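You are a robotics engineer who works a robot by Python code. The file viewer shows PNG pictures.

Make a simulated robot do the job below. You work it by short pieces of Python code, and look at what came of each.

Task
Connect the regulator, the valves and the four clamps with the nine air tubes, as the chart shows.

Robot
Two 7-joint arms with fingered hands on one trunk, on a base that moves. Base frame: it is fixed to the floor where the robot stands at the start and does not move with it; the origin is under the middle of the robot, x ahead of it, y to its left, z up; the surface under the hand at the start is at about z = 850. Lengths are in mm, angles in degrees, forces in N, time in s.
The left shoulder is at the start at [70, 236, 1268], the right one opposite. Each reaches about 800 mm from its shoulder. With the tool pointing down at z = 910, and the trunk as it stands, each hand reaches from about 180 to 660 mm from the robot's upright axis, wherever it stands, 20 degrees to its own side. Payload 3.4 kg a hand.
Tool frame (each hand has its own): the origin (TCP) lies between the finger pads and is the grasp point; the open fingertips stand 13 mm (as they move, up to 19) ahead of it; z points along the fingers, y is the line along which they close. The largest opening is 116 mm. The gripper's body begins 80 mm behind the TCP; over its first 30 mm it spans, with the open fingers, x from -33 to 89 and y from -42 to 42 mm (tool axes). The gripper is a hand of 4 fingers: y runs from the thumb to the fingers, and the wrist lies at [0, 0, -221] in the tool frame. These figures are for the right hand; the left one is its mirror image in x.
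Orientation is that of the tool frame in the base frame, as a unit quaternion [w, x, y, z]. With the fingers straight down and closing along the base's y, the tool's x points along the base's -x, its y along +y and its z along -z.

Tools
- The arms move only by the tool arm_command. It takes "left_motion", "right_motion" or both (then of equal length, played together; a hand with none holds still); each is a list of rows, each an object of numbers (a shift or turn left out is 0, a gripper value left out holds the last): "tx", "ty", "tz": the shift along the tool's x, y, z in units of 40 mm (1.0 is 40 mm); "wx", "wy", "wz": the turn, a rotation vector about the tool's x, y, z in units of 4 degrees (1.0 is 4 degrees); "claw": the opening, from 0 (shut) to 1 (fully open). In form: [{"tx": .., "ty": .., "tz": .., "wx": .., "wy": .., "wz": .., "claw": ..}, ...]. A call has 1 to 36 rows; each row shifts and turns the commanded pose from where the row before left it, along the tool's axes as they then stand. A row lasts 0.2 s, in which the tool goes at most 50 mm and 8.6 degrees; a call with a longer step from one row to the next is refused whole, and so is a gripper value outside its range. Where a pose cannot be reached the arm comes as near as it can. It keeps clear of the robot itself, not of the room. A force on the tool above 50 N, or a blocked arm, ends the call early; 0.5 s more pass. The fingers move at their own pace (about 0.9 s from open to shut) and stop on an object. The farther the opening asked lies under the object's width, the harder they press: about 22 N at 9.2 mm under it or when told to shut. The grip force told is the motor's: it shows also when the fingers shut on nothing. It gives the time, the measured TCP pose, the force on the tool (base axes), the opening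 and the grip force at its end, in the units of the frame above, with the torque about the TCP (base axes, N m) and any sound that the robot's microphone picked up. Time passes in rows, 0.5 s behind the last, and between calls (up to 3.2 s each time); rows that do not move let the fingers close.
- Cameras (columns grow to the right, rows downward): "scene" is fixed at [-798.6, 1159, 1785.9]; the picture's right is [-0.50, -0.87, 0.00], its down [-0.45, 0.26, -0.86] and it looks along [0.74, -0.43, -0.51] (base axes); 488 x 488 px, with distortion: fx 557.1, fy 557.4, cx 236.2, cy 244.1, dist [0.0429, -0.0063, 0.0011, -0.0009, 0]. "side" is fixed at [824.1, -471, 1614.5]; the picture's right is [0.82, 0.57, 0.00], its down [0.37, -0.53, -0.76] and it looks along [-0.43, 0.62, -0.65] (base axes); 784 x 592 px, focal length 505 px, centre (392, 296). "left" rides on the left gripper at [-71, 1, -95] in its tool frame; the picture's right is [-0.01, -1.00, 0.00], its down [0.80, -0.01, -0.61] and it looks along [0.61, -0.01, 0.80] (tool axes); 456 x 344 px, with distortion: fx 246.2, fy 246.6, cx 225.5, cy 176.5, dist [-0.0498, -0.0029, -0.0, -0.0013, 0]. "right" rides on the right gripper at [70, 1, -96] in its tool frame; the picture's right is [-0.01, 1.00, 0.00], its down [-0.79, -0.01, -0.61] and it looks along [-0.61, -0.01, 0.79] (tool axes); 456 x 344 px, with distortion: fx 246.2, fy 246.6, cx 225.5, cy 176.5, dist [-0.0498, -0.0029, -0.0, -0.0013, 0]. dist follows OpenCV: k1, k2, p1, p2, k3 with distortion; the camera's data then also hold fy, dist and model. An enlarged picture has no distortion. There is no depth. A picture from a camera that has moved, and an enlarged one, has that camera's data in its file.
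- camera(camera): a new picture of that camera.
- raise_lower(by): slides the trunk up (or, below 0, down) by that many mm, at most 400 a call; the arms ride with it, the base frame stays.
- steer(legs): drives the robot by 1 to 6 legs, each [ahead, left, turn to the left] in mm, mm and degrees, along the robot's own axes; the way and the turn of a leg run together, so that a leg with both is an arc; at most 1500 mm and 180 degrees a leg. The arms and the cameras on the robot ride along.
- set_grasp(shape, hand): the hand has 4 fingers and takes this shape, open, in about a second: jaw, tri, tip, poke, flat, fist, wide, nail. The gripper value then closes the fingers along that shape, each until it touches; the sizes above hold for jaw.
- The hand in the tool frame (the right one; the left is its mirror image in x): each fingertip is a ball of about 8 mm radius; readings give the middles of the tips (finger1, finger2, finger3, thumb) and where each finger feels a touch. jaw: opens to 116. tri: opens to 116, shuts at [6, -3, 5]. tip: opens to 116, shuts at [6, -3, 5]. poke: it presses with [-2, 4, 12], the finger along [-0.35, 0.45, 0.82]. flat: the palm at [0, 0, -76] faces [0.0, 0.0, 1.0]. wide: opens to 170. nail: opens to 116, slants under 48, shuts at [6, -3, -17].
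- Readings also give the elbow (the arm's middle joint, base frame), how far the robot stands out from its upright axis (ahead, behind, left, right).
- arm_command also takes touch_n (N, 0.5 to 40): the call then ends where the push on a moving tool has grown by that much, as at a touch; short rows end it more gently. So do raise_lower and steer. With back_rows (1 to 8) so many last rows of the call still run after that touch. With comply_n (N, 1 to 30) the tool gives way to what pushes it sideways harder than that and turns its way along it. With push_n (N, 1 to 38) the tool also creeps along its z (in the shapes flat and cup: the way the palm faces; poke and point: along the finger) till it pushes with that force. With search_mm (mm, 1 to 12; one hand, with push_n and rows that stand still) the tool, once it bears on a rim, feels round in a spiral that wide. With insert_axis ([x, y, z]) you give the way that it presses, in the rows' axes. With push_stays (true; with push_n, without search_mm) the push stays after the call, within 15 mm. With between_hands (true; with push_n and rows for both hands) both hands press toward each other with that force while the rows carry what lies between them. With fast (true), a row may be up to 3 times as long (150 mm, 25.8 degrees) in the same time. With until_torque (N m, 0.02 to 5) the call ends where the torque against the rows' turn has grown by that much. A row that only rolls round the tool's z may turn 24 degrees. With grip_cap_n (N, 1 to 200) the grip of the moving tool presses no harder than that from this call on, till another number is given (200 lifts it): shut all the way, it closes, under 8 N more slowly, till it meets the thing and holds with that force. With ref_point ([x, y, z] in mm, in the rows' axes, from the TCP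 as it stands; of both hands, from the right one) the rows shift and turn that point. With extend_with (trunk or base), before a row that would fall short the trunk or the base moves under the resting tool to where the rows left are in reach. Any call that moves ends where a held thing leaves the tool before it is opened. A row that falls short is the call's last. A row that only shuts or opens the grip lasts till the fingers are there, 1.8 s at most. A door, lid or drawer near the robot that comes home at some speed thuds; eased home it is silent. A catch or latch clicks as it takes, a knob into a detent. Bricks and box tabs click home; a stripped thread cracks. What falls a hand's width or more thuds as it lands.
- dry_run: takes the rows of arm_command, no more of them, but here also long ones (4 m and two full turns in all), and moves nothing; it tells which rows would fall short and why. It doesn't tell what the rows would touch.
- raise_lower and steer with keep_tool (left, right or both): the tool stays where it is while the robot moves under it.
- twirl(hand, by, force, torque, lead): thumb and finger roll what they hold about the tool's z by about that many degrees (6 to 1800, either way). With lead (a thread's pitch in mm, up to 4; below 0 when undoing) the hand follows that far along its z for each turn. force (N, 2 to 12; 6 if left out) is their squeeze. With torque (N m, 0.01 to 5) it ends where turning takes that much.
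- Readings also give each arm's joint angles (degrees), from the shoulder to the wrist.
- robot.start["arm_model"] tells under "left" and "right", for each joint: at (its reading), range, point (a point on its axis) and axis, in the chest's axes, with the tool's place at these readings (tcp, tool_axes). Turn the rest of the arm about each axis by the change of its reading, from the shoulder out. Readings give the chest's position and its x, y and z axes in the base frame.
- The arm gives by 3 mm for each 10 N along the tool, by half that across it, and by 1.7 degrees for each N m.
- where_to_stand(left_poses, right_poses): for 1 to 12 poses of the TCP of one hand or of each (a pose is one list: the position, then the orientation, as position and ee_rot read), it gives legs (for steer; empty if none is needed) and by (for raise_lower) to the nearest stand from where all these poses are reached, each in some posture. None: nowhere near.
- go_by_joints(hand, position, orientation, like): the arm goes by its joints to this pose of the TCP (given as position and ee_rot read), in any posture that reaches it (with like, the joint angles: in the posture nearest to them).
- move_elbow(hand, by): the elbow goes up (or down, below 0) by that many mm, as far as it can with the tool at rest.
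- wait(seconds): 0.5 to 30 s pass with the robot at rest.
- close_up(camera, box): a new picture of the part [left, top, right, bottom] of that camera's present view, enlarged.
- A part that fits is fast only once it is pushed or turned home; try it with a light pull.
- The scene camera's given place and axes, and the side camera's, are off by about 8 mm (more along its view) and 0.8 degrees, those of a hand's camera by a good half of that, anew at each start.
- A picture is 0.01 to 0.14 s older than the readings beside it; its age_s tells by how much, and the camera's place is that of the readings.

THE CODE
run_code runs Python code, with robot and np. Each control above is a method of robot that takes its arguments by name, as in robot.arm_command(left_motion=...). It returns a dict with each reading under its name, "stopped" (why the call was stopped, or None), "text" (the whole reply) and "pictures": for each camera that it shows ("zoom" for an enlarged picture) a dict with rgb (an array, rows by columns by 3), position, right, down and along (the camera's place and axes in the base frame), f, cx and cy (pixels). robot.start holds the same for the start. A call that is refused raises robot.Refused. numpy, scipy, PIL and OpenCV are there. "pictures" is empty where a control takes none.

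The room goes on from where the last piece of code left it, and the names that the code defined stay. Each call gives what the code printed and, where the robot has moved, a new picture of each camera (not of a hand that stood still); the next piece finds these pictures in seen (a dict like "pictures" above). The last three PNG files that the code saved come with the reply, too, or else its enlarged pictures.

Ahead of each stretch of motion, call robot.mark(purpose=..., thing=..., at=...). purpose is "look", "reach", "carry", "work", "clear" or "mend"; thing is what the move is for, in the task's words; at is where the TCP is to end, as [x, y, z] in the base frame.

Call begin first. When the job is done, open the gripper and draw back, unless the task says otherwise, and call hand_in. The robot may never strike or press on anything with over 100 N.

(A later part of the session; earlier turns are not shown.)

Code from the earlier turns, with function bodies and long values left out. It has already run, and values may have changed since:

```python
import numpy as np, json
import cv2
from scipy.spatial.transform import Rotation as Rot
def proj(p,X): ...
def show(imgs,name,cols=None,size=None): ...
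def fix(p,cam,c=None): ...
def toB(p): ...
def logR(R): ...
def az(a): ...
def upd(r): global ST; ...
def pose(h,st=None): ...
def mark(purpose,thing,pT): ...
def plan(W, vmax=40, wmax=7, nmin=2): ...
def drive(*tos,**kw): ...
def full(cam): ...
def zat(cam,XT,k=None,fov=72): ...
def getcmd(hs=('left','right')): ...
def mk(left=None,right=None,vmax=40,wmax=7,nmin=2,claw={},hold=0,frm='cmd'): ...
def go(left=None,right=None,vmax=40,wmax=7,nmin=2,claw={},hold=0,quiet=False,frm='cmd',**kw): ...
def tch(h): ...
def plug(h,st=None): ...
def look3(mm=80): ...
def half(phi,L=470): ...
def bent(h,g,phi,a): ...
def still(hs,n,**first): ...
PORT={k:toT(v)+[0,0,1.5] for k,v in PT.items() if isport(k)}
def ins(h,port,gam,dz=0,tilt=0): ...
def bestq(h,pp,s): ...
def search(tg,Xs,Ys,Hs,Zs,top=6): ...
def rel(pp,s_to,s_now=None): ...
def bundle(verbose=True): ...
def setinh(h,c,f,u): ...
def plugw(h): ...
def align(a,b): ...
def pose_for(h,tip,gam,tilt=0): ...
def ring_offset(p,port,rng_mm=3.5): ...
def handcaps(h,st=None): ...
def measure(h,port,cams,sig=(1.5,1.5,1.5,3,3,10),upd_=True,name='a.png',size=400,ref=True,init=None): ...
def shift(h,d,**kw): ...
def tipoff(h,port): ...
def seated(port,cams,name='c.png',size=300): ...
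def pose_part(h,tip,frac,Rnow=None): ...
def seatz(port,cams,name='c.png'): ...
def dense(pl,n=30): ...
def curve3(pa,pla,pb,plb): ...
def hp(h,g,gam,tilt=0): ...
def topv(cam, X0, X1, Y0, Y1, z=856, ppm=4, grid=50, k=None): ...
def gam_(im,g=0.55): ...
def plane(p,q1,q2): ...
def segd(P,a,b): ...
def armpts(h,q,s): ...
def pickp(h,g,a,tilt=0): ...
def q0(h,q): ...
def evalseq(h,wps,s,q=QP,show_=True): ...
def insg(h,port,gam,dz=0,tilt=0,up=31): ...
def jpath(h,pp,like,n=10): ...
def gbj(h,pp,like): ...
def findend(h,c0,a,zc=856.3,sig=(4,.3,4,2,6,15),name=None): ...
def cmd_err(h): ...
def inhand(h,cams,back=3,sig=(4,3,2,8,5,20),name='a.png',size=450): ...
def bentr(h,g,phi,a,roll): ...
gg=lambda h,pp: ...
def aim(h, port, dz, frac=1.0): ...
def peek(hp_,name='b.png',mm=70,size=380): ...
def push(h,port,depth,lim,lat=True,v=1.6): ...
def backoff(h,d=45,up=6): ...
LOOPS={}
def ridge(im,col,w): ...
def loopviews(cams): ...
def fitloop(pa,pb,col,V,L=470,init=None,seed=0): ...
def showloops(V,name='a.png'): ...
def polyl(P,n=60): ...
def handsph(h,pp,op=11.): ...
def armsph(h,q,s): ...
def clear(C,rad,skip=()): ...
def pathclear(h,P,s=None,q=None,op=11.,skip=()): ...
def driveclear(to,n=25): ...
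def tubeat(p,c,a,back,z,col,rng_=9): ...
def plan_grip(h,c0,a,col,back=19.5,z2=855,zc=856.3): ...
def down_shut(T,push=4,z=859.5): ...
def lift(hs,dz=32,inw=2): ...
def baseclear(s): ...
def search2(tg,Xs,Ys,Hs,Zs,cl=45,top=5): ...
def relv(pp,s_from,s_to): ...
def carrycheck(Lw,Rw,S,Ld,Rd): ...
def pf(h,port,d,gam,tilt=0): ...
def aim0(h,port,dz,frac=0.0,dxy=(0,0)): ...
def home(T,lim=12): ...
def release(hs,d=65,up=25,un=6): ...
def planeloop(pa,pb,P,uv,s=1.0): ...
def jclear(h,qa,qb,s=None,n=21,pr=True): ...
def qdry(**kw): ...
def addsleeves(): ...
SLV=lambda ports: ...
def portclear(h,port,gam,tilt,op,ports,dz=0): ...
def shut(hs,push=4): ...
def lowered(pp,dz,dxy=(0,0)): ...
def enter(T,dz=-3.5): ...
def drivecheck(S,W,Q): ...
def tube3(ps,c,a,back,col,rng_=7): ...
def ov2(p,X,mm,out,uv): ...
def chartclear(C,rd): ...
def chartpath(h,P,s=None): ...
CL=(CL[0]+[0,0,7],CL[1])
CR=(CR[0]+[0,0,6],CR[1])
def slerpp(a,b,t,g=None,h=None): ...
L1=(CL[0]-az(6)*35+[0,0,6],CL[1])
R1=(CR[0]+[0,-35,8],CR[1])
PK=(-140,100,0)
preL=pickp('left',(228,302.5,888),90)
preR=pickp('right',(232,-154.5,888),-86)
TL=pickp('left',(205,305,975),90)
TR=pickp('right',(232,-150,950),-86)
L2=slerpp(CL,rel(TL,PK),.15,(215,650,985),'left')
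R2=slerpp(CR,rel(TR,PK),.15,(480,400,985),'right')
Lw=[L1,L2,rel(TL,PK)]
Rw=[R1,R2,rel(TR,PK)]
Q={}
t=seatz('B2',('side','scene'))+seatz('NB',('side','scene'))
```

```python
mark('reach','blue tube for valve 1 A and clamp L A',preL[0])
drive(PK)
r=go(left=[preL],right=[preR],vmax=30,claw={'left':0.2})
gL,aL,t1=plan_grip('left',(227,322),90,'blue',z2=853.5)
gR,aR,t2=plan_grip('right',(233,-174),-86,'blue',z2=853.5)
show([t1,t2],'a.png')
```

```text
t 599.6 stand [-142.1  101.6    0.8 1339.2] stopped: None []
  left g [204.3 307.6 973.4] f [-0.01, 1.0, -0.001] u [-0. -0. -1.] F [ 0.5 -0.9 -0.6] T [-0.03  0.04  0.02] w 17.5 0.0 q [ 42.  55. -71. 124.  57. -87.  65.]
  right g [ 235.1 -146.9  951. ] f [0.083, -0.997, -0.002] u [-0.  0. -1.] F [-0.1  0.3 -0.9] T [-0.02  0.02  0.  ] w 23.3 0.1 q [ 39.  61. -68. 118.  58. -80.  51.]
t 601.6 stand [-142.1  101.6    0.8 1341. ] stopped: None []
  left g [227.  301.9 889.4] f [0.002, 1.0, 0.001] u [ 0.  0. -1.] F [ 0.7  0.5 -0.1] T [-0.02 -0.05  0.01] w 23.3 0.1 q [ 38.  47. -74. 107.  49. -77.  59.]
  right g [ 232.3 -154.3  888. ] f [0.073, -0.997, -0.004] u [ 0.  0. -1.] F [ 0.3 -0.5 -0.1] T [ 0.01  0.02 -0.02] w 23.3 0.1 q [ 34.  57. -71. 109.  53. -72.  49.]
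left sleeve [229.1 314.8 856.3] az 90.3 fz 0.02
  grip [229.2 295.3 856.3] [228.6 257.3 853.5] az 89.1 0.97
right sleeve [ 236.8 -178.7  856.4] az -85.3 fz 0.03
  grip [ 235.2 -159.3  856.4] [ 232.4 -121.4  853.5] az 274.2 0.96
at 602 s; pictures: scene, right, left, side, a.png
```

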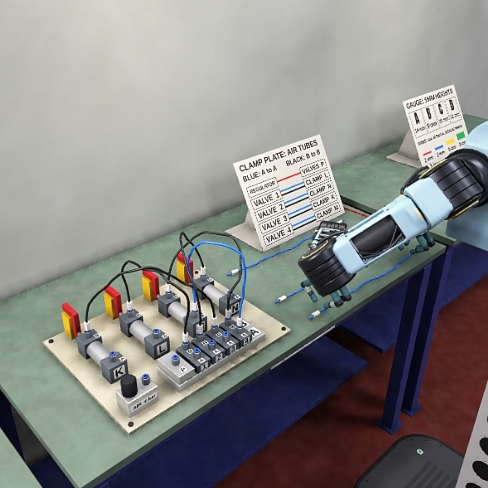

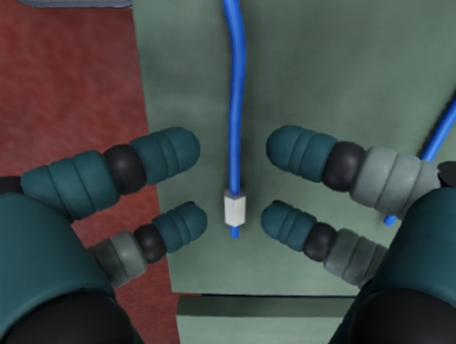

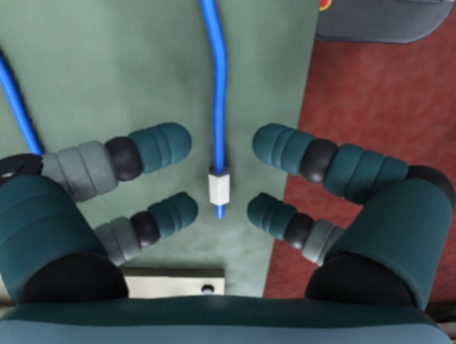

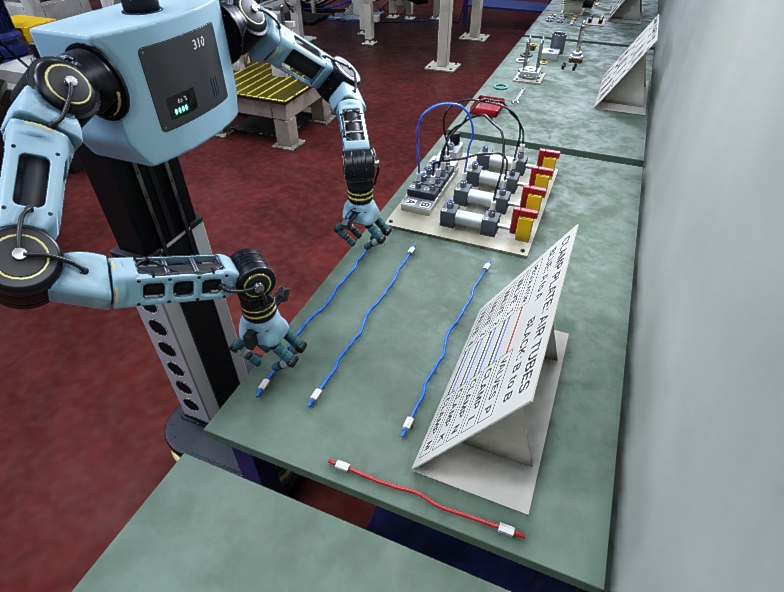

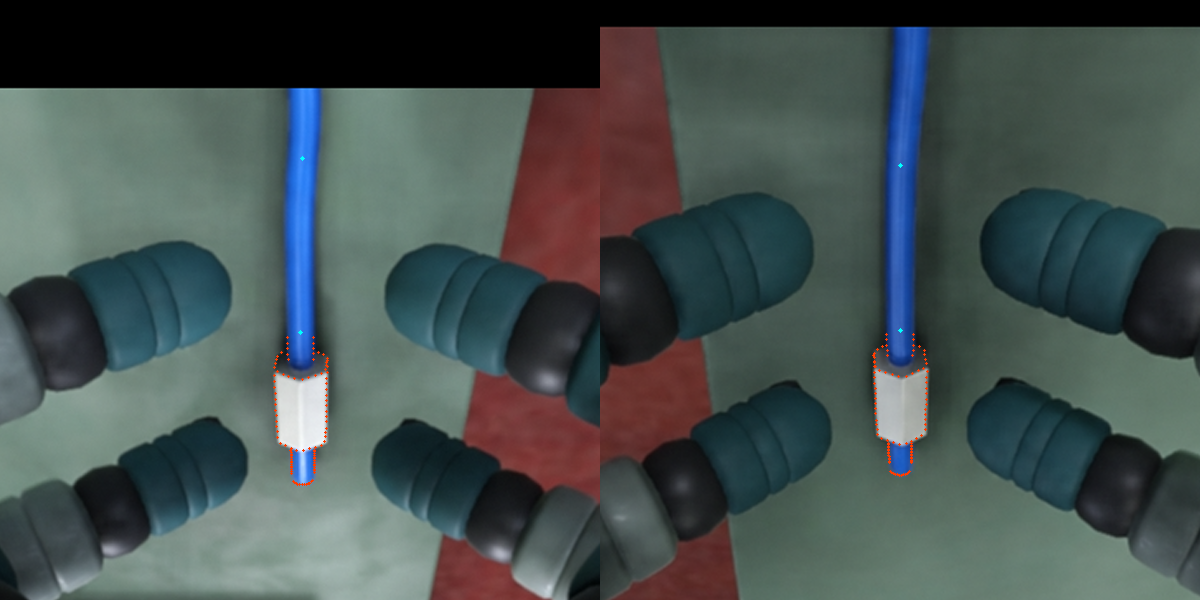

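```python
def bigviews(c=(390,640,1020),ks=(4.2,2.6),H=900):
    V=[]
    for cam,k in zip(('side','scene'),ks):
        full(cam); V.append((cam,fix(zat(cam,np.array(c,float),k=k),cam)))
    return V
def drawv(V,H=900,loops=True,extra=[]):
    for (cam,P),nm in zip(V,('a.png','b.png')):
        s=H/P['rgb'].shape[0]; im=cv2.resize(P['rgb'],None,fx=s,fy=s,interpolation=cv2.INTER_CUBIC)
        for c in (list(LOOPS.values()) if loops else [])+extra:
            for u,v in proj(P,toB(c))*s:
                if abs(u)<5000 and abs(v)<5000: cv2.circle(im,(int(u),int(v)),1,(255,255,0),-1)
        show([im],nm); print(cam,'scale',s,im.shape)
V=bigviews(); drawv(V)
```

```text
side scale 1.5202702702702702 (900, 1192, 3)
scene scale 1.8442622950819672 (900, 900, 3)
at 602 s; pictures: a.png, b.png
```

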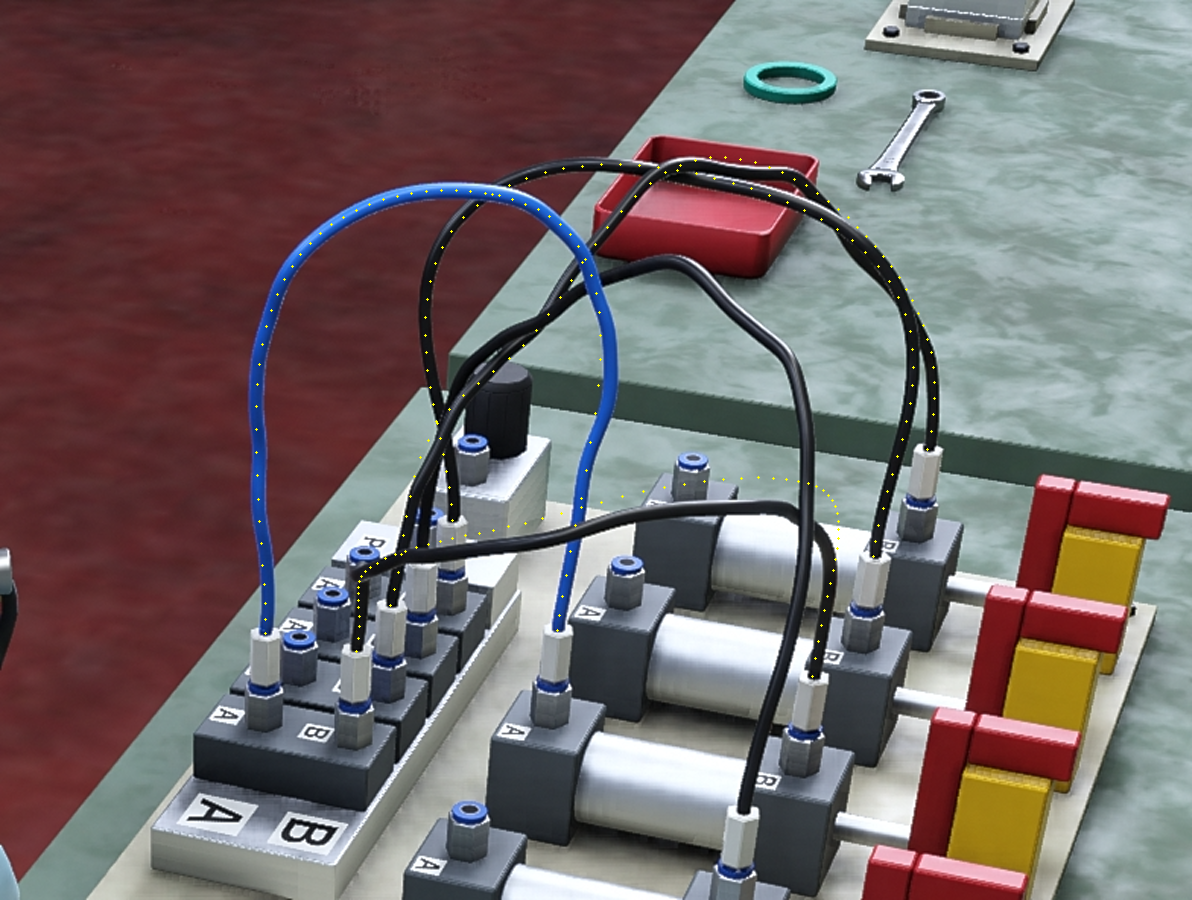

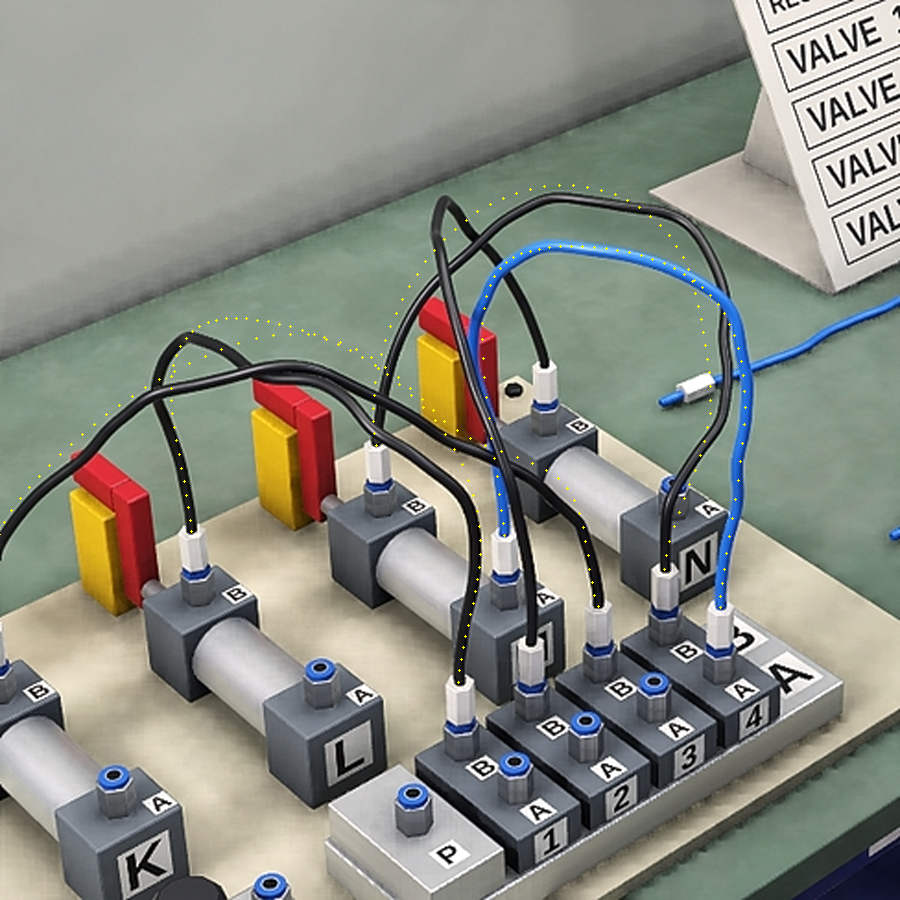

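```python
from scipy.optimize import least_squares
def arch0(pa,pb,H=1120,n=60):
    A=PORT[pa]+[0,0,23];B=PORT[pb]+[0,0,23]; t=np.linspace(0,np.pi,n); P=A+(B-A)*((1-np.cos(t))/2)[:,None]; P[:,2]+=np.sin(t)**.8*(H-A[2]); return P
def resamp(P,n):
    d=np.r_[0,np.cumsum(np.linalg.norm(np.diff(P,axis=0),axis=1))]; s=np.linspace(0,d[-1],n); return np.array([np.interp(s,d,P[:,k]) for k in range(P.shape[1])]).T
def fit3(name,V,pls,H=900,init=None,n=22):
    pa,pb=(name[:2],name[2:]) if name!='GP' else ('G','P')
    P0=resamp(init if init is not None else LOOPS.get(name,arch0(pa,pb)),n); A=PORT[pa]+[0,0,23];B=PORT[pb]+[0,0,23]
    D=[resamp(np.array(pl,float)/(H/P['rgb'].shape[0]),400) for (c,P),pl in zip(V,pls)]
    from scipy.spatial import cKDTree
    T=[cKDTree(d) for d in D]
    def res(x):
        Q=np.vstack([A,x.reshape(-1,3),B]); r=[]
        for (c,P),t,d in zip(V,T,D):
            uv=proj(P,toB(Q)); r.append(t.query(uv)[0]); dn=resamp(uv,200); r.append(cKDTree(dn).query(d[::16])[0]*.5)
        r.append(np.diff(Q,2,axis=0).ravel()*.35); l=np.linalg.norm(np.diff(Q,axis=0),axis=1); r.append((l-l.mean())*.7)
        return np.concatenate(r)
    s=least_squares(res,P0[1:-1].ravel(),loss='soft_l1',f_scale=3,diff_step=1e-4,max_nfev=80); Q=np.vstack([A,s.x.reshape(-1,3),B]); LOOPS[name]=polyl(Q)
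    print(name,'len',round(np.linalg.norm(np.diff(Q,axis=0),axis=1).sum()),'cost',round(s.cost),Q[1:-1:2].round().astype(int).tolist())
PL={'B2NB':([(424,562),(428,500),(440,440),(452,395),(480,352),(520,325),(560,305),(610,272),(665,260),(700,272),(740,312),(785,350),(803,410),(808,480),(803,580),(785,670),(760,750),(744,808)],
 [(531,643),(526,560),(508,470),(480,390),(455,320),(440,260),(437,220),(445,200),(465,222),(495,255),(525,300),(545,365)]),
'B3KB':([(393,603),(403,540),(420,480),(450,415),(490,372),(530,335),(565,285),(605,230),(650,180),(690,163),(740,170),(790,176),(830,215),(880,270),(915,315),(933,370),(932,445)],
 [(598,605),(592,555),(572,510),(530,475),(470,445),(410,415),(350,378),(290,364),(230,378),(160,393),(120,418),(75,463),(30,505),(0,555),(-8,620)]),
'B1LB':([(453,518),(448,450),(432,380),(426,310),(440,245),(480,202),(540,172),(600,162),(660,172),(720,184),(790,200),(840,222),(885,265),(910,320),(912,380),(900,460),(877,555)],
 [(459,680),(466,610),(474,540),(462,490),(420,455),(370,420),(330,385),(270,372),(235,352),(190,336),(165,360),(160,400),(178,460),(191,532)]),
'B4MB':([(358,650),(360,590),(365,572),(420,557),(520,543),(600,522),(680,510),(770,506),(810,525),(830,570),(826,620),(815,675)],
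 [(666,570),(670,505),(690,465),(718,420),(726,370),(722,300),(705,245),(680,218),(620,205),(555,198),(510,215),(470,250),(425,285),(395,340),(378,440)])}
for k,pl in PL.items(): fit3(k,V,pl)
drawv(V)
```

```text
B2NB len 491 cost 281 [[314, 652, 971], [319, 652, 1018], [343, 647, 1059], [371, 619, 1086], [393, 599, 1108], [433, 596, 1119], [471, 578, 1103], [495, 547, 1075], [506, 518, 1037], [505, 496, 995]]
B3KB len 474 cost 63 [[315, 609, 971], [323, 621, 1013], [340, 648, 1044], [360, 679, 1071], [378, 711, 1100], [401, 746, 1105], [432, 777, 1093], [457, 798, 1063], [481, 818, 1031], [498, 834, 994]]
B1LB len 468 cost 51 [[309, 698, 970], [298, 699, 1013], [294, 700, 1057], [313, 714, 1091], [351, 725, 1106], [396, 734, 1104], [442, 737, 1099], [482, 737, 1078], [502, 735, 1039], [505, 729, 995]]
B4MB len 466 cost 71 [[316, 556, 971], [326, 526, 1003], [346, 490, 1027], [380, 464, 1050], [420, 455, 1069], [457, 478, 1074], [487, 507, 1069], [498, 542, 1050], [501, 575, 1027], [504, 594, 992]]
side scale 1.5202702702702702 (900, 1192, 3)
scene scale 1.8442622950819672 (900, 900, 3)
at 602 s; pictures: a.png, b.png
```

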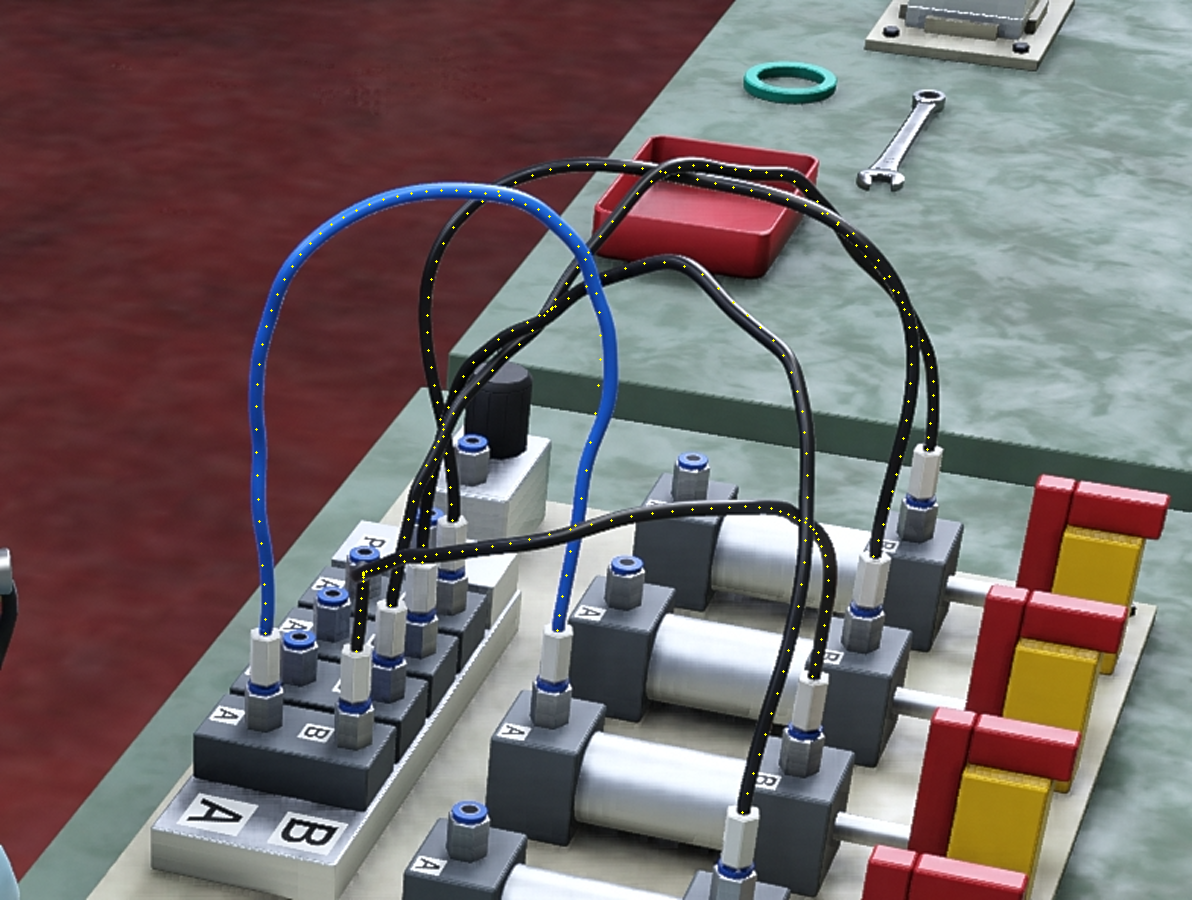

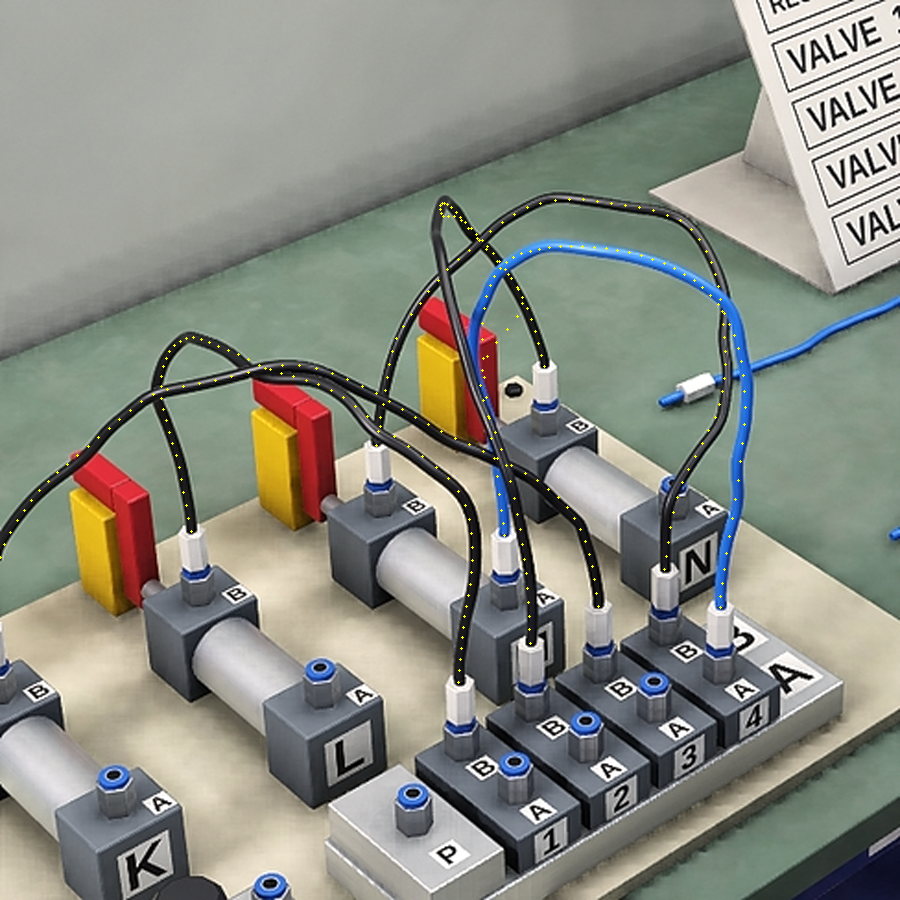

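```python
init=np.array([PORT['B2']+[0,0,23],[316,652,1000],[330,652,1050],[365,645,1090],[400,630,1112],[440,600,1115],[471,578,1103],[495,547,1075],[506,518,1037],PORT['NB']+[0,0,23]],float)
fit3('B2NB',V,PL['B2NB'],init=init)
OCC=['A4','B4','B1','B2','B3','MA','MB','LB','KB','NB']
def fixclear(C,rd,skip=()):
    best=(1e9,None)
    cyl=[(k,p[0],p[1],p[2]+(24 if k in OCC else 0),7.5 if k in OCC else 9) for k,p in PORT.items() if k not in skip]+[('knob',278,877,945,18)]+[('arm',x,y,949,12) for x in (562,582,602) for y in (487,607,727,847)]
    for k,x,y,z,r in cyl:
        dr=np.maximum(np.hypot(C[:,0]-x,C[:,1]-y)-r,0); dz=np.maximum(C[:,2]-z,0); D=np.hypot(dr,dz)-rd
        if D.min()<best[0]: best=(round(float(D.min())),k,int(D.argmin()))
    return best
def tab(h,port,gams,tilts,op=8):
    for gam in gams:
        o=[]
        for t in tilts:
            C,rd=handsph(h,insg(h,port,gam,0,t),op); C2,rd2=handsph(h,insg(h,port,gam,25,t),0)
            o.append((t,fixclear(C,rd,(port,)),min(clear(C,rd),clear(C2,rd2))[:2]))
        print(port,gam,*o)
tab('left','LA',(90,105,115,125,135,150),(0,8,15))
tab('right','A1',(140,150,160,170,180,190),(0,8))
```

```text
B2NB len 475 cost 39 [[314, 652, 971], [319, 652, 1016], [338, 648, 1055], [371, 639, 1082], [405, 626, 1107], [443, 601, 1111], [478, 573, 1100], [496, 545, 1073], [506, 518, 1037], [506, 496, 996]]
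LA 90 (0, (0, 'KA', 47), (43, 'B3KB')) (8, (11, 'KA', 47), (33, 'B3KB')) (15, (24, 'KA', 47), (22, 'B3KB'))
LA 105 (0, (15, 'KA', 47), (30, 'B1LB')) (8, (21, 'KA', 47), (28, 'B1LB')) (15, (28, 'B1', 23), (25, 'B1LB'))
LA 115 (0, (-5, 'knob', 43), (19, 'B1LB')) (8, (17, 'B1', 23), (19, 'B1LB')) (15, (18, 'B1', 23), (18, 'B1LB'))
LA 125 (0, (-13, 'knob', 43), (9, 'B1LB')) (8, (9, 'B1', 23), (9, 'B1LB')) (15, (11, 'B1', 23), (9, 'B1LB'))
LA 135 (0, (-9, 'knob', 43), (4, 'B1LB')) (8, (6, 'B1', 23), (5, 'B1LB')) (15, (9, 'B1', 23), (5, 'B1LB'))
LA 150 (0, (4, 'B1', 24), (7, 'B1LB')) (8, (8, 'B1', 24), (8, 'B1LB')) (15, (13, 'B1', 24), (9, 'B1LB'))
A1 140 (0, (21, 'P', 5), (11, 'B1LB')) (8, (21, 'B1', 0), (7, 'B1LB'))
A1 150 (0, (21, 'P', 4), (13, 'B1LB')) (8, (23, 'B1', 0), (8, 'B1LB'))
A1 160 (0, (22, 'P', 3), (14, 'B1LB')) (8, (25, 'P', 3), (9, 'B1LB'))
A1 170 (0, (25, 'A2', 11), (15, 'B1LB')) (8, (26, 'A2', 11), (10, 'B1LB'))
A1 180 (0, (23, 'A2', 12), (17, 'B1LB')) (8, (24, 'A2', 11), (12, 'B1LB'))
A1 190 (0, (21, 'A2', 12), (17, 'B1LB')) (8, (24, 'A2', 11), (12, 'B1LB'))
at 602 s; pictures: none, as the robot has not moved
```

```python
out=search2([('left',insg('left','LA',105,0,6)),('right',insg('right','A1',170)),('left',hp('left',(385,790,1200),105,6)),('right',hp('right',(255,695,1200),170))],(-170,-120,-70),(800,875,950),(-50,-38,-26),(1340,),top=8)
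```

```text
17 (-170, 875, -26, 1340) base 102 [([11, 18, -19, 71, 117, -38, -12], [98, 1091, 1089]), ([2, 7, -53, 82, 80, 38, 20], [-195, 609, 1066]), ([21, 63, -29, 115, 117, -18, 39], [163, 1239, 1225]), ([48, 26, -82, 127, 145, 78, -13], [-81, 461, 1170])]
14 (-170, 875, -38, 1340) base 106 [([-4, 25, -5, 83, 122, -35, -13], [105, 1100, 1090]), ([13, 2, -67, 72, 85, 38, 23], [-195, 615, 1076]), ([-30, 65, 22, 124, 124, -18, 31], [158, 1236, 1235]), ([56, 15, -88, 118, 150, 72, -9], [-111, 475, 1188])]
11 (-170, 800, -26, 1340) base 132 [([4, 25, -12, 77, 121, -44, -13], [81, 1062, 1093]), ([-10, -12, -41, 75, 49, 31, 28], [-202, 635, 1077]), ([-7, 62, 3, 116, 127, -30, 27], [111, 1194, 1213]), ([45, 10, -84, 120, 140, 85, -17], [-48, 452, 1147])]
11 (-120, 800, -26, 1340) base 91 [([-6, 27, -12, 88, 122, -39, -13], [96, 1086, 1092]), ([-23, -12, -36, 84, 30, 28, 39], [-206, 661, 1089]), ([-25, 65, 15, 128, 128, -24, 26], [133, 1216, 1229]), ([28, 12, -80, 129, 128, 81, -28], [-58, 472, 1101])]
10 (-120, 800, -38, 1340) base 110 [([-23, 26, 5, 96, 127, -39, -17], [99, 1083, 1105]), ([-13, -9, -51, 77, 47, 29, 30], [-207, 647, 1076]), ([-41, 36, 42, 134, 113, -42, 34], [91, 1156, 1167]), ([43, 5, -90, 122, 139, 82, -19], [-62, 460, 1139])]
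9 (-170, 800, -38, 1340) base 146 [([-14, 28, 5, 86, 126, -43, -15], [85, 1063, 1100]), ([-2, -14, -54, 64, 55, 32, 29], [-201, 635, 1080]), ([-43, 52, 41, 124, 130, -34, 23], [97, 1177, 1214]), ([48, 1, -88, 111, 144, 77, -16], [-87, 467, 1157])]
7 (-120, 875, -26, 1340) base 54 [([3, 21, -21, 83, 117, -32, -11], [116, 1117, 1083]), ([-17, 3, -38, 92, 54, 27, 30], [-213, 662, 1071]), ([21, 73, -37, 126, 117, -6, 42], [206, 1263, 1261]), ([38, 30, -80, 137, 138, 80, -18], [-71, 462, 1144])]
6 (-70, 800, -26, 1340) base 55 [([-15, 27, -13, 98, 122, -34, -15], [111, 1105, 1096]), ([-37, -15, -30, 91, 4, 28, 57], [-199, 691, 1116]), ([-43, 64, 27, 138, 127, -18, 25], [152, 1231, 1243]), ([2, 12, -75, 136, 113, 68, -39], [-111, 523, 1067])]
at 602 s; pictures: none, as the robot has not moved
```

```python
mark('reach','blue tube for valve 1 A and clamp L A',pickp('left',[gL[0],gL[1],857],aL)[0])
down_shut({'left':(gL-az(aL)*0.3,aL),'right':(gR-az(aR)*0.3,aR)})
mark('carry','blue tube to valve 1 A and clamp L A',pose('left')[0]+[0,0,32])
lift(['left','right'])
full('side');full('scene')
t=inhand('left',('left','side','scene'),back=20,name=None,size=400,sig=(2,3,2,10,6,25))
t+=inhand('right',('right','side','scene'),back=20,name=None,size=400,sig=(2,3,2,10,6,25))
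show(t,'a.png',cols=3)
```

```text
t 605.7 stand [-142.1  101.7    0.8 1341. ] stopped: None ['right_touch: [-, [-21.8, 3.4, -12.1], [-21.5, -1.7, -14.5], -]']
  left g [229.7 294.1 857.2] f [0.016, 1.0, 0.002] u [-0.  0. -1.] F [-0.2  0.2  2.4] T [-0.02  0.01 -0.01] w 0.1 21.9 q [ 36.  43. -76. 100.  47. -74.  57.]
  right g [ 234.4 -158.9  857.5] f [0.074, -0.997, -0.001] u [ 0.  0. -1.] F [-0.2 -0.4  3. ] T [0.   0.   0.01] w 0.0 15.4 q [ 32.  55. -72. 102.  51. -68.  46.]
t 607.4 stand [-142.1  101.6    0.8 1341. ] stopped: None ['right_touch: [-, [-22.7, 4.4, -16.4], [-22.5, -2.2, -14.5], -]']
  left g [228.8 291.9 887.7] f [0.016, 1.0, 0.002] u [-0.  0. -1.] F [-0.  -0.2 -0.5] T [ 0.06  0.01 -0.01] w 0.1 21.9 q [ 37.  45. -74. 106.  49. -78.  58.]
  right g [ 234.8 -156.9  888.7] f [0.073, -0.997, -0.001] u [ 0.  0. -1.] F [-0.3 -0.9 -0.3] T [0.01 0.03 0.02] w 0.0 9.4 q [ 34.  57. -70. 108.  53. -72.  48.]
left in hand [array([ 40.49,  -0.21, -15.66]), array([ 1.  , -0.02,  0.02])]
right in hand [array([-37.87,   1.51, -15.23]), array([-1.  ,  0.01,  0.03])]
at 611 s; pictures: scene, right, left, side, a.png
```

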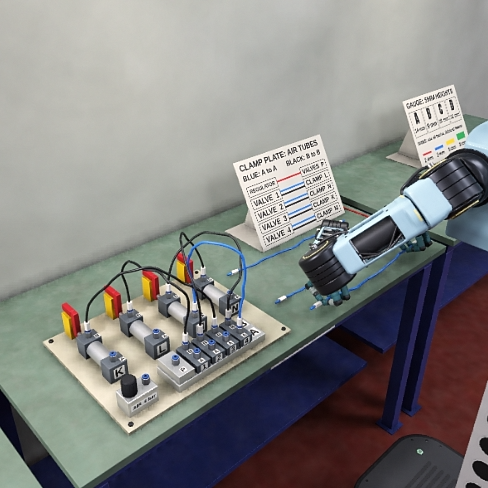

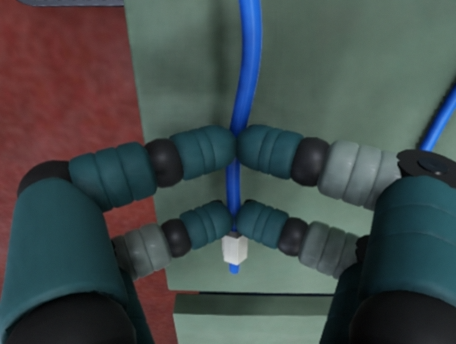

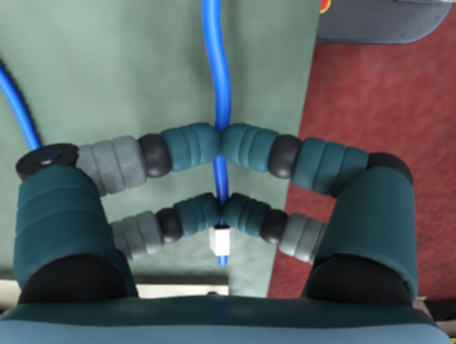

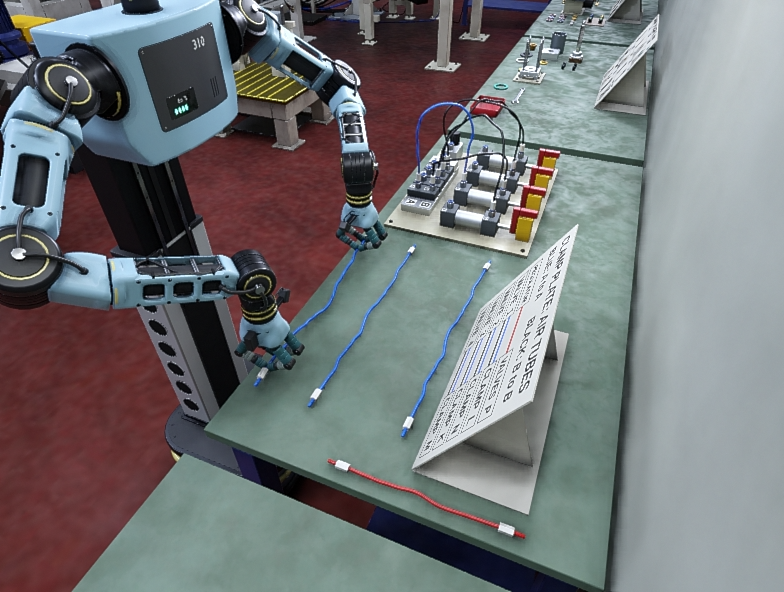

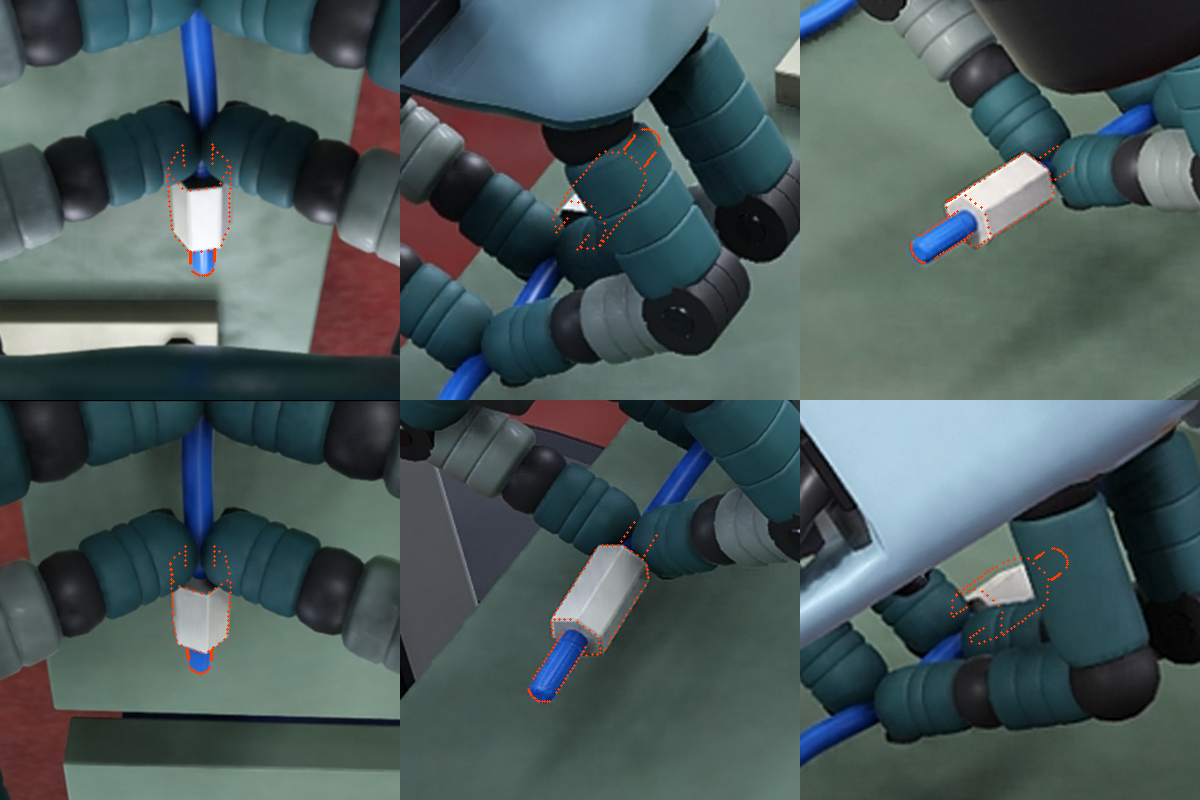

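```python
def archw(h,g0,a0,H,ts=(.3,.62),ph=(28,60),zs=(.22,.58),rl=(.1,.5),xs=None):
    # waypoints from a flat pick to hover pose H (current stand)
    g1=gg(h,H); gam=np.degrees(np.arctan2(-H[1][1,2],-H[1][0,2])); out=[]
    dg=((gam-a0+180)%360)-180
    for t,p,z,r_ in zip(ts,ph,zs,rl):
        g=g0*(1-t)+g1*t; g[2]=g0[2]*(1-z)+g1[2]*z
        c=[bentr(h,g,p,a0,s*abs(dg)*r_) for s in (1,-1)]
        out.append(min(c,key=lambda q:np.linalg.norm(logR(q[1]@H[1].T))))
    return out+[H]
gl,gr=plug('left')[0],plug('right')[0]
Ld=[hp('left',(383,782,1075),105,6),pf('left','LA',(-4,26,30),105,5),pf('left','LA',(0,0,9),105,4)]
Rd=[hp('right',(255,698,1075),170),pf('right','A1',(-10,1,30),170),pf('right','A1',(0,0,9),170)]
HL=hp('left',(383,782,1208),105,6); HR=hp('right',(255,695,1208),170)
for S in ((-170,875,-26),(-170,840,-28),(-200,860,-24),(-200,820,-22)):
    for nm,kw in (('a',{}),('b',dict(ph=(35,72),zs=(.15,.42),ts=(.25,.6))),('c',dict(rl=(.3,.7)))):
        Lw=archw('left',gl,89,rel(HL,S),**kw); Rw=archw('right',gr,274,rel(HR,S),**kw)
        print(S,nm,gg('left',Lw[-1]).round(),gg('right',Rw[-1]).round(),qdry(left=Lw+[rel(p,S) for p in Ld],right=Rw+[rel(p,S) for p in Rd]))
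```

```text
(-170, 875, -26) a [ 393.  268. 1208.] [ 318.  132. 1208.]  24: joint 7 at its end (1 is at the shoulder); short by 21.0 mm and 0
(-170, 875, -26) b [ 393.  268. 1208.] [ 318.  132. 1208.] ok
(-170, 875, -26) c [ 393.  268. 1208.] [ 318.  132. 1208.]  24: joint 7 at its end (1 is at the shoulder); short by 21.0 mm and 0
(-170, 840, -28) a [ 370.  317. 1208.] [ 300.  179. 1208.]  24: joint 7 at its end (1 is at the shoulder); short by 25.0 mm and 1
(-170, 840, -28) b [ 370.  317. 1208.] [ 300.  179. 1208.] ok
(-170, 840, -28) c [ 370.  317. 1208.] [ 300.  179. 1208.]  24: joint 7 at its end (1 is at the shoulder); short by 26.0 mm and 1
(-200, 860, -24) a [ 420.  275. 1208.] [ 340.  143. 1208.]  24: joint 7 at its end (1 is at the shoulder); short by 21.0 mm and 0
(-200, 860, -24) b [ 420.  275. 1208.] [ 340.  143. 1208.] ok
(-200, 860, -24) c [ 420.  275. 1208.] [ 340.  143. 1208.]  24: joint 7 at its end (1 is at the shoulder); short by 22.0 mm and 1
(-200, 820, -22) a [ 410.  292. 1208.] [ 326.  163. 1208.]  24: joint 7 at its end (1 is at the shoulder); short by 28.0 mm and 1
(-200, 820, -22) b [ 410.  292. 1208.] [ 326.  163. 1208.] ok
(-200, 820, -22) c [ 410.  292. 1208.] [ 326.  163. 1208.]  24: joint 7 at its end (1 is at the shoulder); short by 29.0 mm and 1
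at 616 s; pictures: scene, side
```

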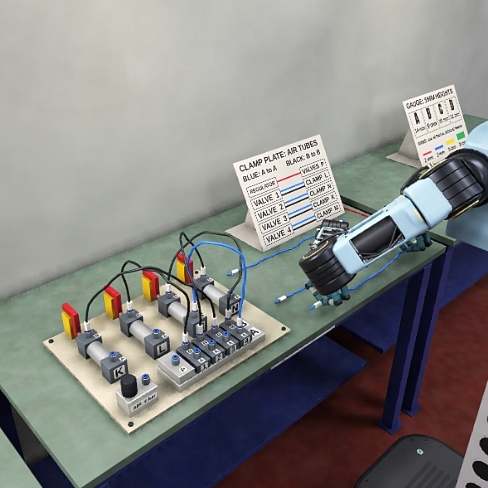

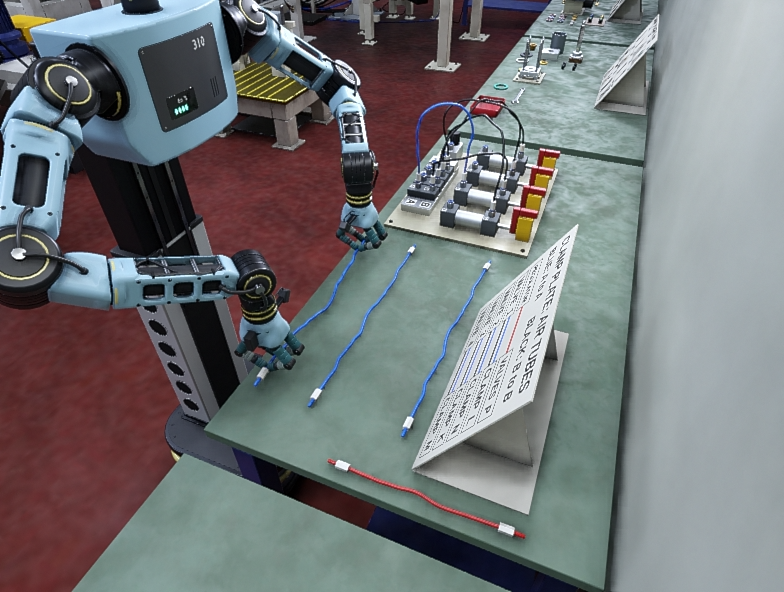

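```python
S=(-170,860,-27)
kw=dict(ph=(35,72),zs=(.15,.42),ts=(.18,.52))
Lw=archw('left',gl,89,rel(HL,S),**kw); Rw=archw('right',gr,274,rel(HR,S),**kw)
d=carrycheck(Lw,Rw,S,Ld,Rd)
rows,P=mk(left=Lw,right=Rw)
def hh(PL,PR):
    m=1e9
    for a,b in zip(PL,PR):
        C,r1=handsph('left',a,0); D,r2=handsph('right',b,0); m=min(m,(np.linalg.norm(C[:,None]-D[None],axis=2)-r1[:,None]-r2[None]).min())
    return round(m)
print('hand-hand',hh(P['left'],P['right']),hh(Ld,Rd))
for h,D,H in (('left',Ld,HL),('right',Rd,HR)): print(min(fixclear(*handsph(h,p,0)) for p in plan({h:[H]+D},25,5)[h]))
print('low',[round(min((handsph(h,p,0)[0][:,2]-handsph(h,p,0)[1]).min() for p in P[h])) for h in P])
```

```text
27 rows; every row is in reach
left fingertips at the last pose, as now bent (base frame): [[358.0, 334.0, 1024.0], [355.0, 336.0, 986.0], [347.0, 324.0, 986.0], [350.0, 322.0, 1024.0]]
right fingertips at the last pose, as now bent (base frame): [[283.0, 226.0, 1017.0], [282.0, 225.0, 979.0], [274.0, 239.0, 979.0], [277.0, 238.0, 1017.0]]
spans [450, 439, 418, 395, 370, 343, 311, 275, 233, 191, 160]
left hand (42, 'A4MA', [272.0, 549.0, 1090.0], 43, 13) arm (45, 'A4MA', [272.0, 549.0, 1090.0], 13, 13) q [ 12.  62. -17. 117. 110. -22.  44.]
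  drive (20, 'A4MA', [351.0, 596.0, 1137.0], 50, np.float64(0.62)) base 107
left hand (10, 'B3KB', [447.0, 790.0, 1076.0], 14, 8) arm (129, 'B3KB', [469.0, 809.0, 1048.0], 13, 12) q [  7.  16. -10.  80. 106. -42.  -4.]
right hand (311, 'B4MB', [399.0, 456.0, 1060.0], 5, 21) arm (445, 'B4MB', [385.0, 461.0, 1053.0], 13, 21) q [ 30.  17. -69. 126. 139.  70. -28.]
  drive (51, 'A4MA', [290.0, 559.0, 1127.0], 50, np.float64(0.76)) base 107
right hand (14, 'B1LB', [295.0, 699.0, 1025.0], 18, 12) arm (184, 'B1LB', [294.0, 699.0, 1033.0], 13, 12) q [ 12.  12. -67.  88. 101.  47.   9.]
hand-hand 73 44
(39, 'KA', 47)
(39, 'B1', 0)
low [881, 883]
at 619 s; pictures: scene, side
```

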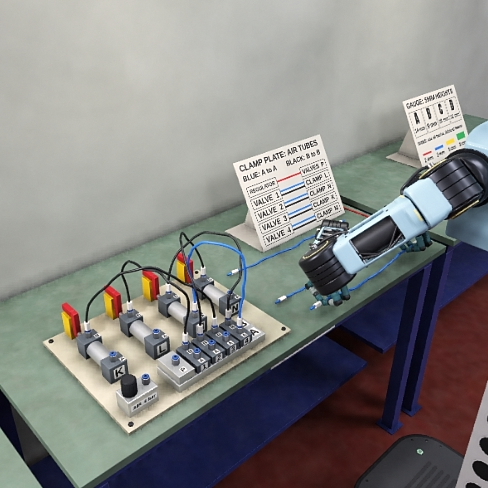

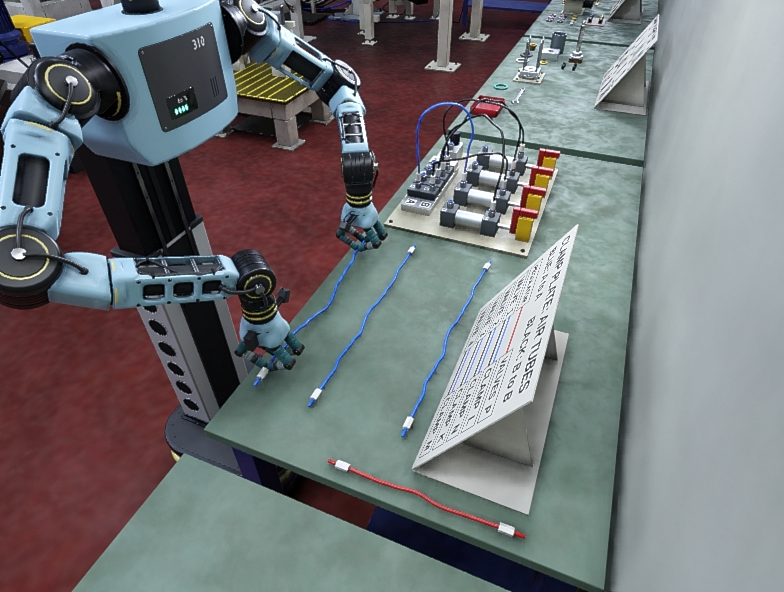

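```python
HL=hp('left',(372,788,1208),105,6); Ld[0]=hp('left',(374,788,1075),105,6)
Lw=archw('left',gl,89,rel(HL,S),**kw)
q_=qdry(left=Lw+[rel(p,S) for p in Ld],right=Rw+[rel(p,S) for p in Rd]); print(q_)
if q_=='ok':
    mark('carry','blue tube to valve 1 A and clamp L A',Ld[-1][0])
    r=go(left=Lw,right=Rw,vmax=30,wmax=6)
    driveclear(S)
```

```text
ok
t 628.9 stand [-142.1  101.6    0.8 1339.7] stopped: None ['right_touch: [-, [-23.0, 3.9, -15.6], [-23.6, -1.6, -15.0], -]']
  left g [ 369.6  290.  1207.6] f [-0.071, 0.072, -0.995] u [ 0.68 -0.73 -0.1 ] F [ 0.3 -0.4 -0.3] T [-0.03 -0.    0.01] w 0.1 18.8 q [ 17.  74. -28. 122. 136. -11.  25.]
  right g [ 310.3  153.6 1206. ] f [-0.003, -0.002, -1.0] u [ 0.95  0.3  -0.  ] F [-1.  -1.   0.6] T [0. 0. 0.] w 0.0 9.8 q [ 27.  17. -67. 128. 138.  69. -30.]
drive left (42, 'A4MA', [311.0, 572.0, 1139.0], 48, np.float64(0.42))
drive right (81, 'A4MA', [294.0, 561.0, 1130.0], 0, np.float64(0.71))
at 629 s; pictures: scene, right, left, side
```

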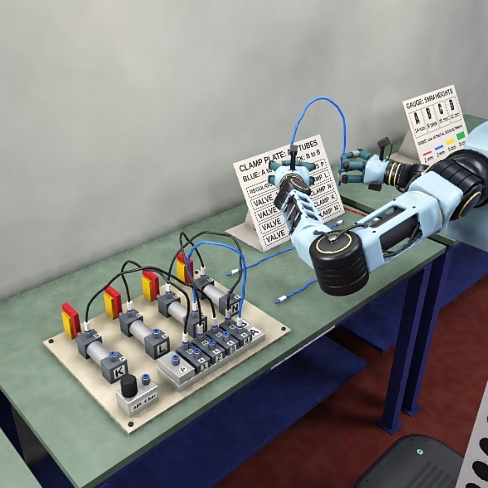

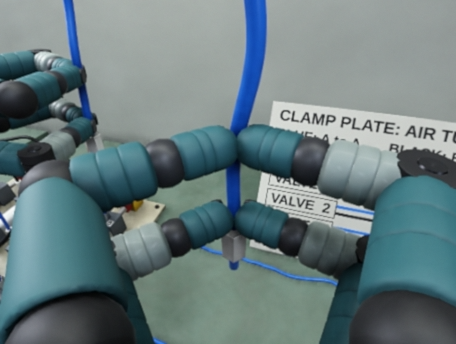

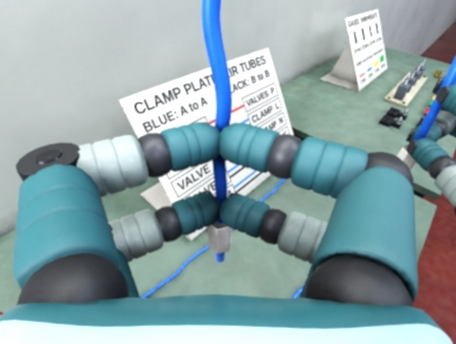

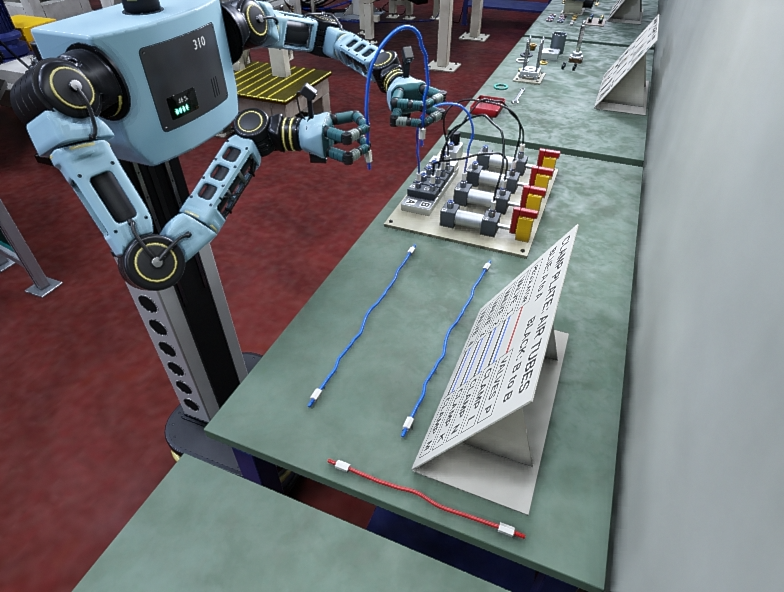

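```python
full('side');full('scene')
t=inhand('left',('left','side','right'),back=21,name=None,size=400,sig=(2,2,2,5,5,25))
t+=inhand('right',('right','side','scene'),back=19,name=None,size=400,sig=(2,2,2,5,5,25))
show(t,'a.png',cols=3)
drive(S)
Ld=[hp('left',(374,788,1075),105,6),pf('left','LA',(-4,26,30),105,5),pf('left','LA',(0,0,9),105,4)]
Rd=[hp('right',(255,698,1075),170),pf('right','A1',(-10,1,30),170),pf('right','A1',(0,0,9),170)]
print(qdry(left=Ld,right=Rd))
for h,D in (('left',Ld),('right',Rd)): pathclear(h,plan({h:[pose(h)]+D},25,5)[h],op=0)
```

```text
left in hand [array([ 38.78,   2.55, -12.98]), array([ 1.  , -0.  ,  0.06])]
right in hand [array([-36.24,   1.81, -11.41]), array([-1.  ,  0.01,  0.07])]
t 633.5 stand [-168.4  853.1  -26.8 1339.4] stopped: None ['right_touch: [-, [-22.8, 2.3, -14.9], [-23.0, -1.5, -15.1], -]']
  left g [ 371.1  784.8 1208.2] f [-0.029, 0.098, -0.995] u [ 0.26 -0.96 -0.1 ] F [ 0.3  0.5 -0.7] T [0.01 0.03 0.  ] w 0.1 18.6 q [ 17.  74. -28. 122. 136. -11.  25.]
  right g [ 255.   691.3 1208.1] f [-0.002, 0.003, -1.0] u [ 0.98 -0.17 -0.  ] F [-0.2 -1.2 -0.7] T [0.   0.01 0.07] w 0.0 10.3 q [ 27.  17. -67. 128. 138.  69. -30.]
ok
left hand (13, 'B3KB', [452.0, 793.0, 1070.0], 14, 9) arm (130, 'B3KB', [464.0, 805.0, 1054.0], 13, 12) q [  6.  21. -14.  82. 108. -38.  -0.]
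right hand (16, 'B1LB', [295.0, 699.0, 1025.0], 18, 12) arm (186, 'B1LB', [294.0, 699.0, 1033.0], 13, 12) q [ 10.  11. -65.  90. 103.  47.   5.]
at 634 s; pictures: scene, right, left, side, a.png
```

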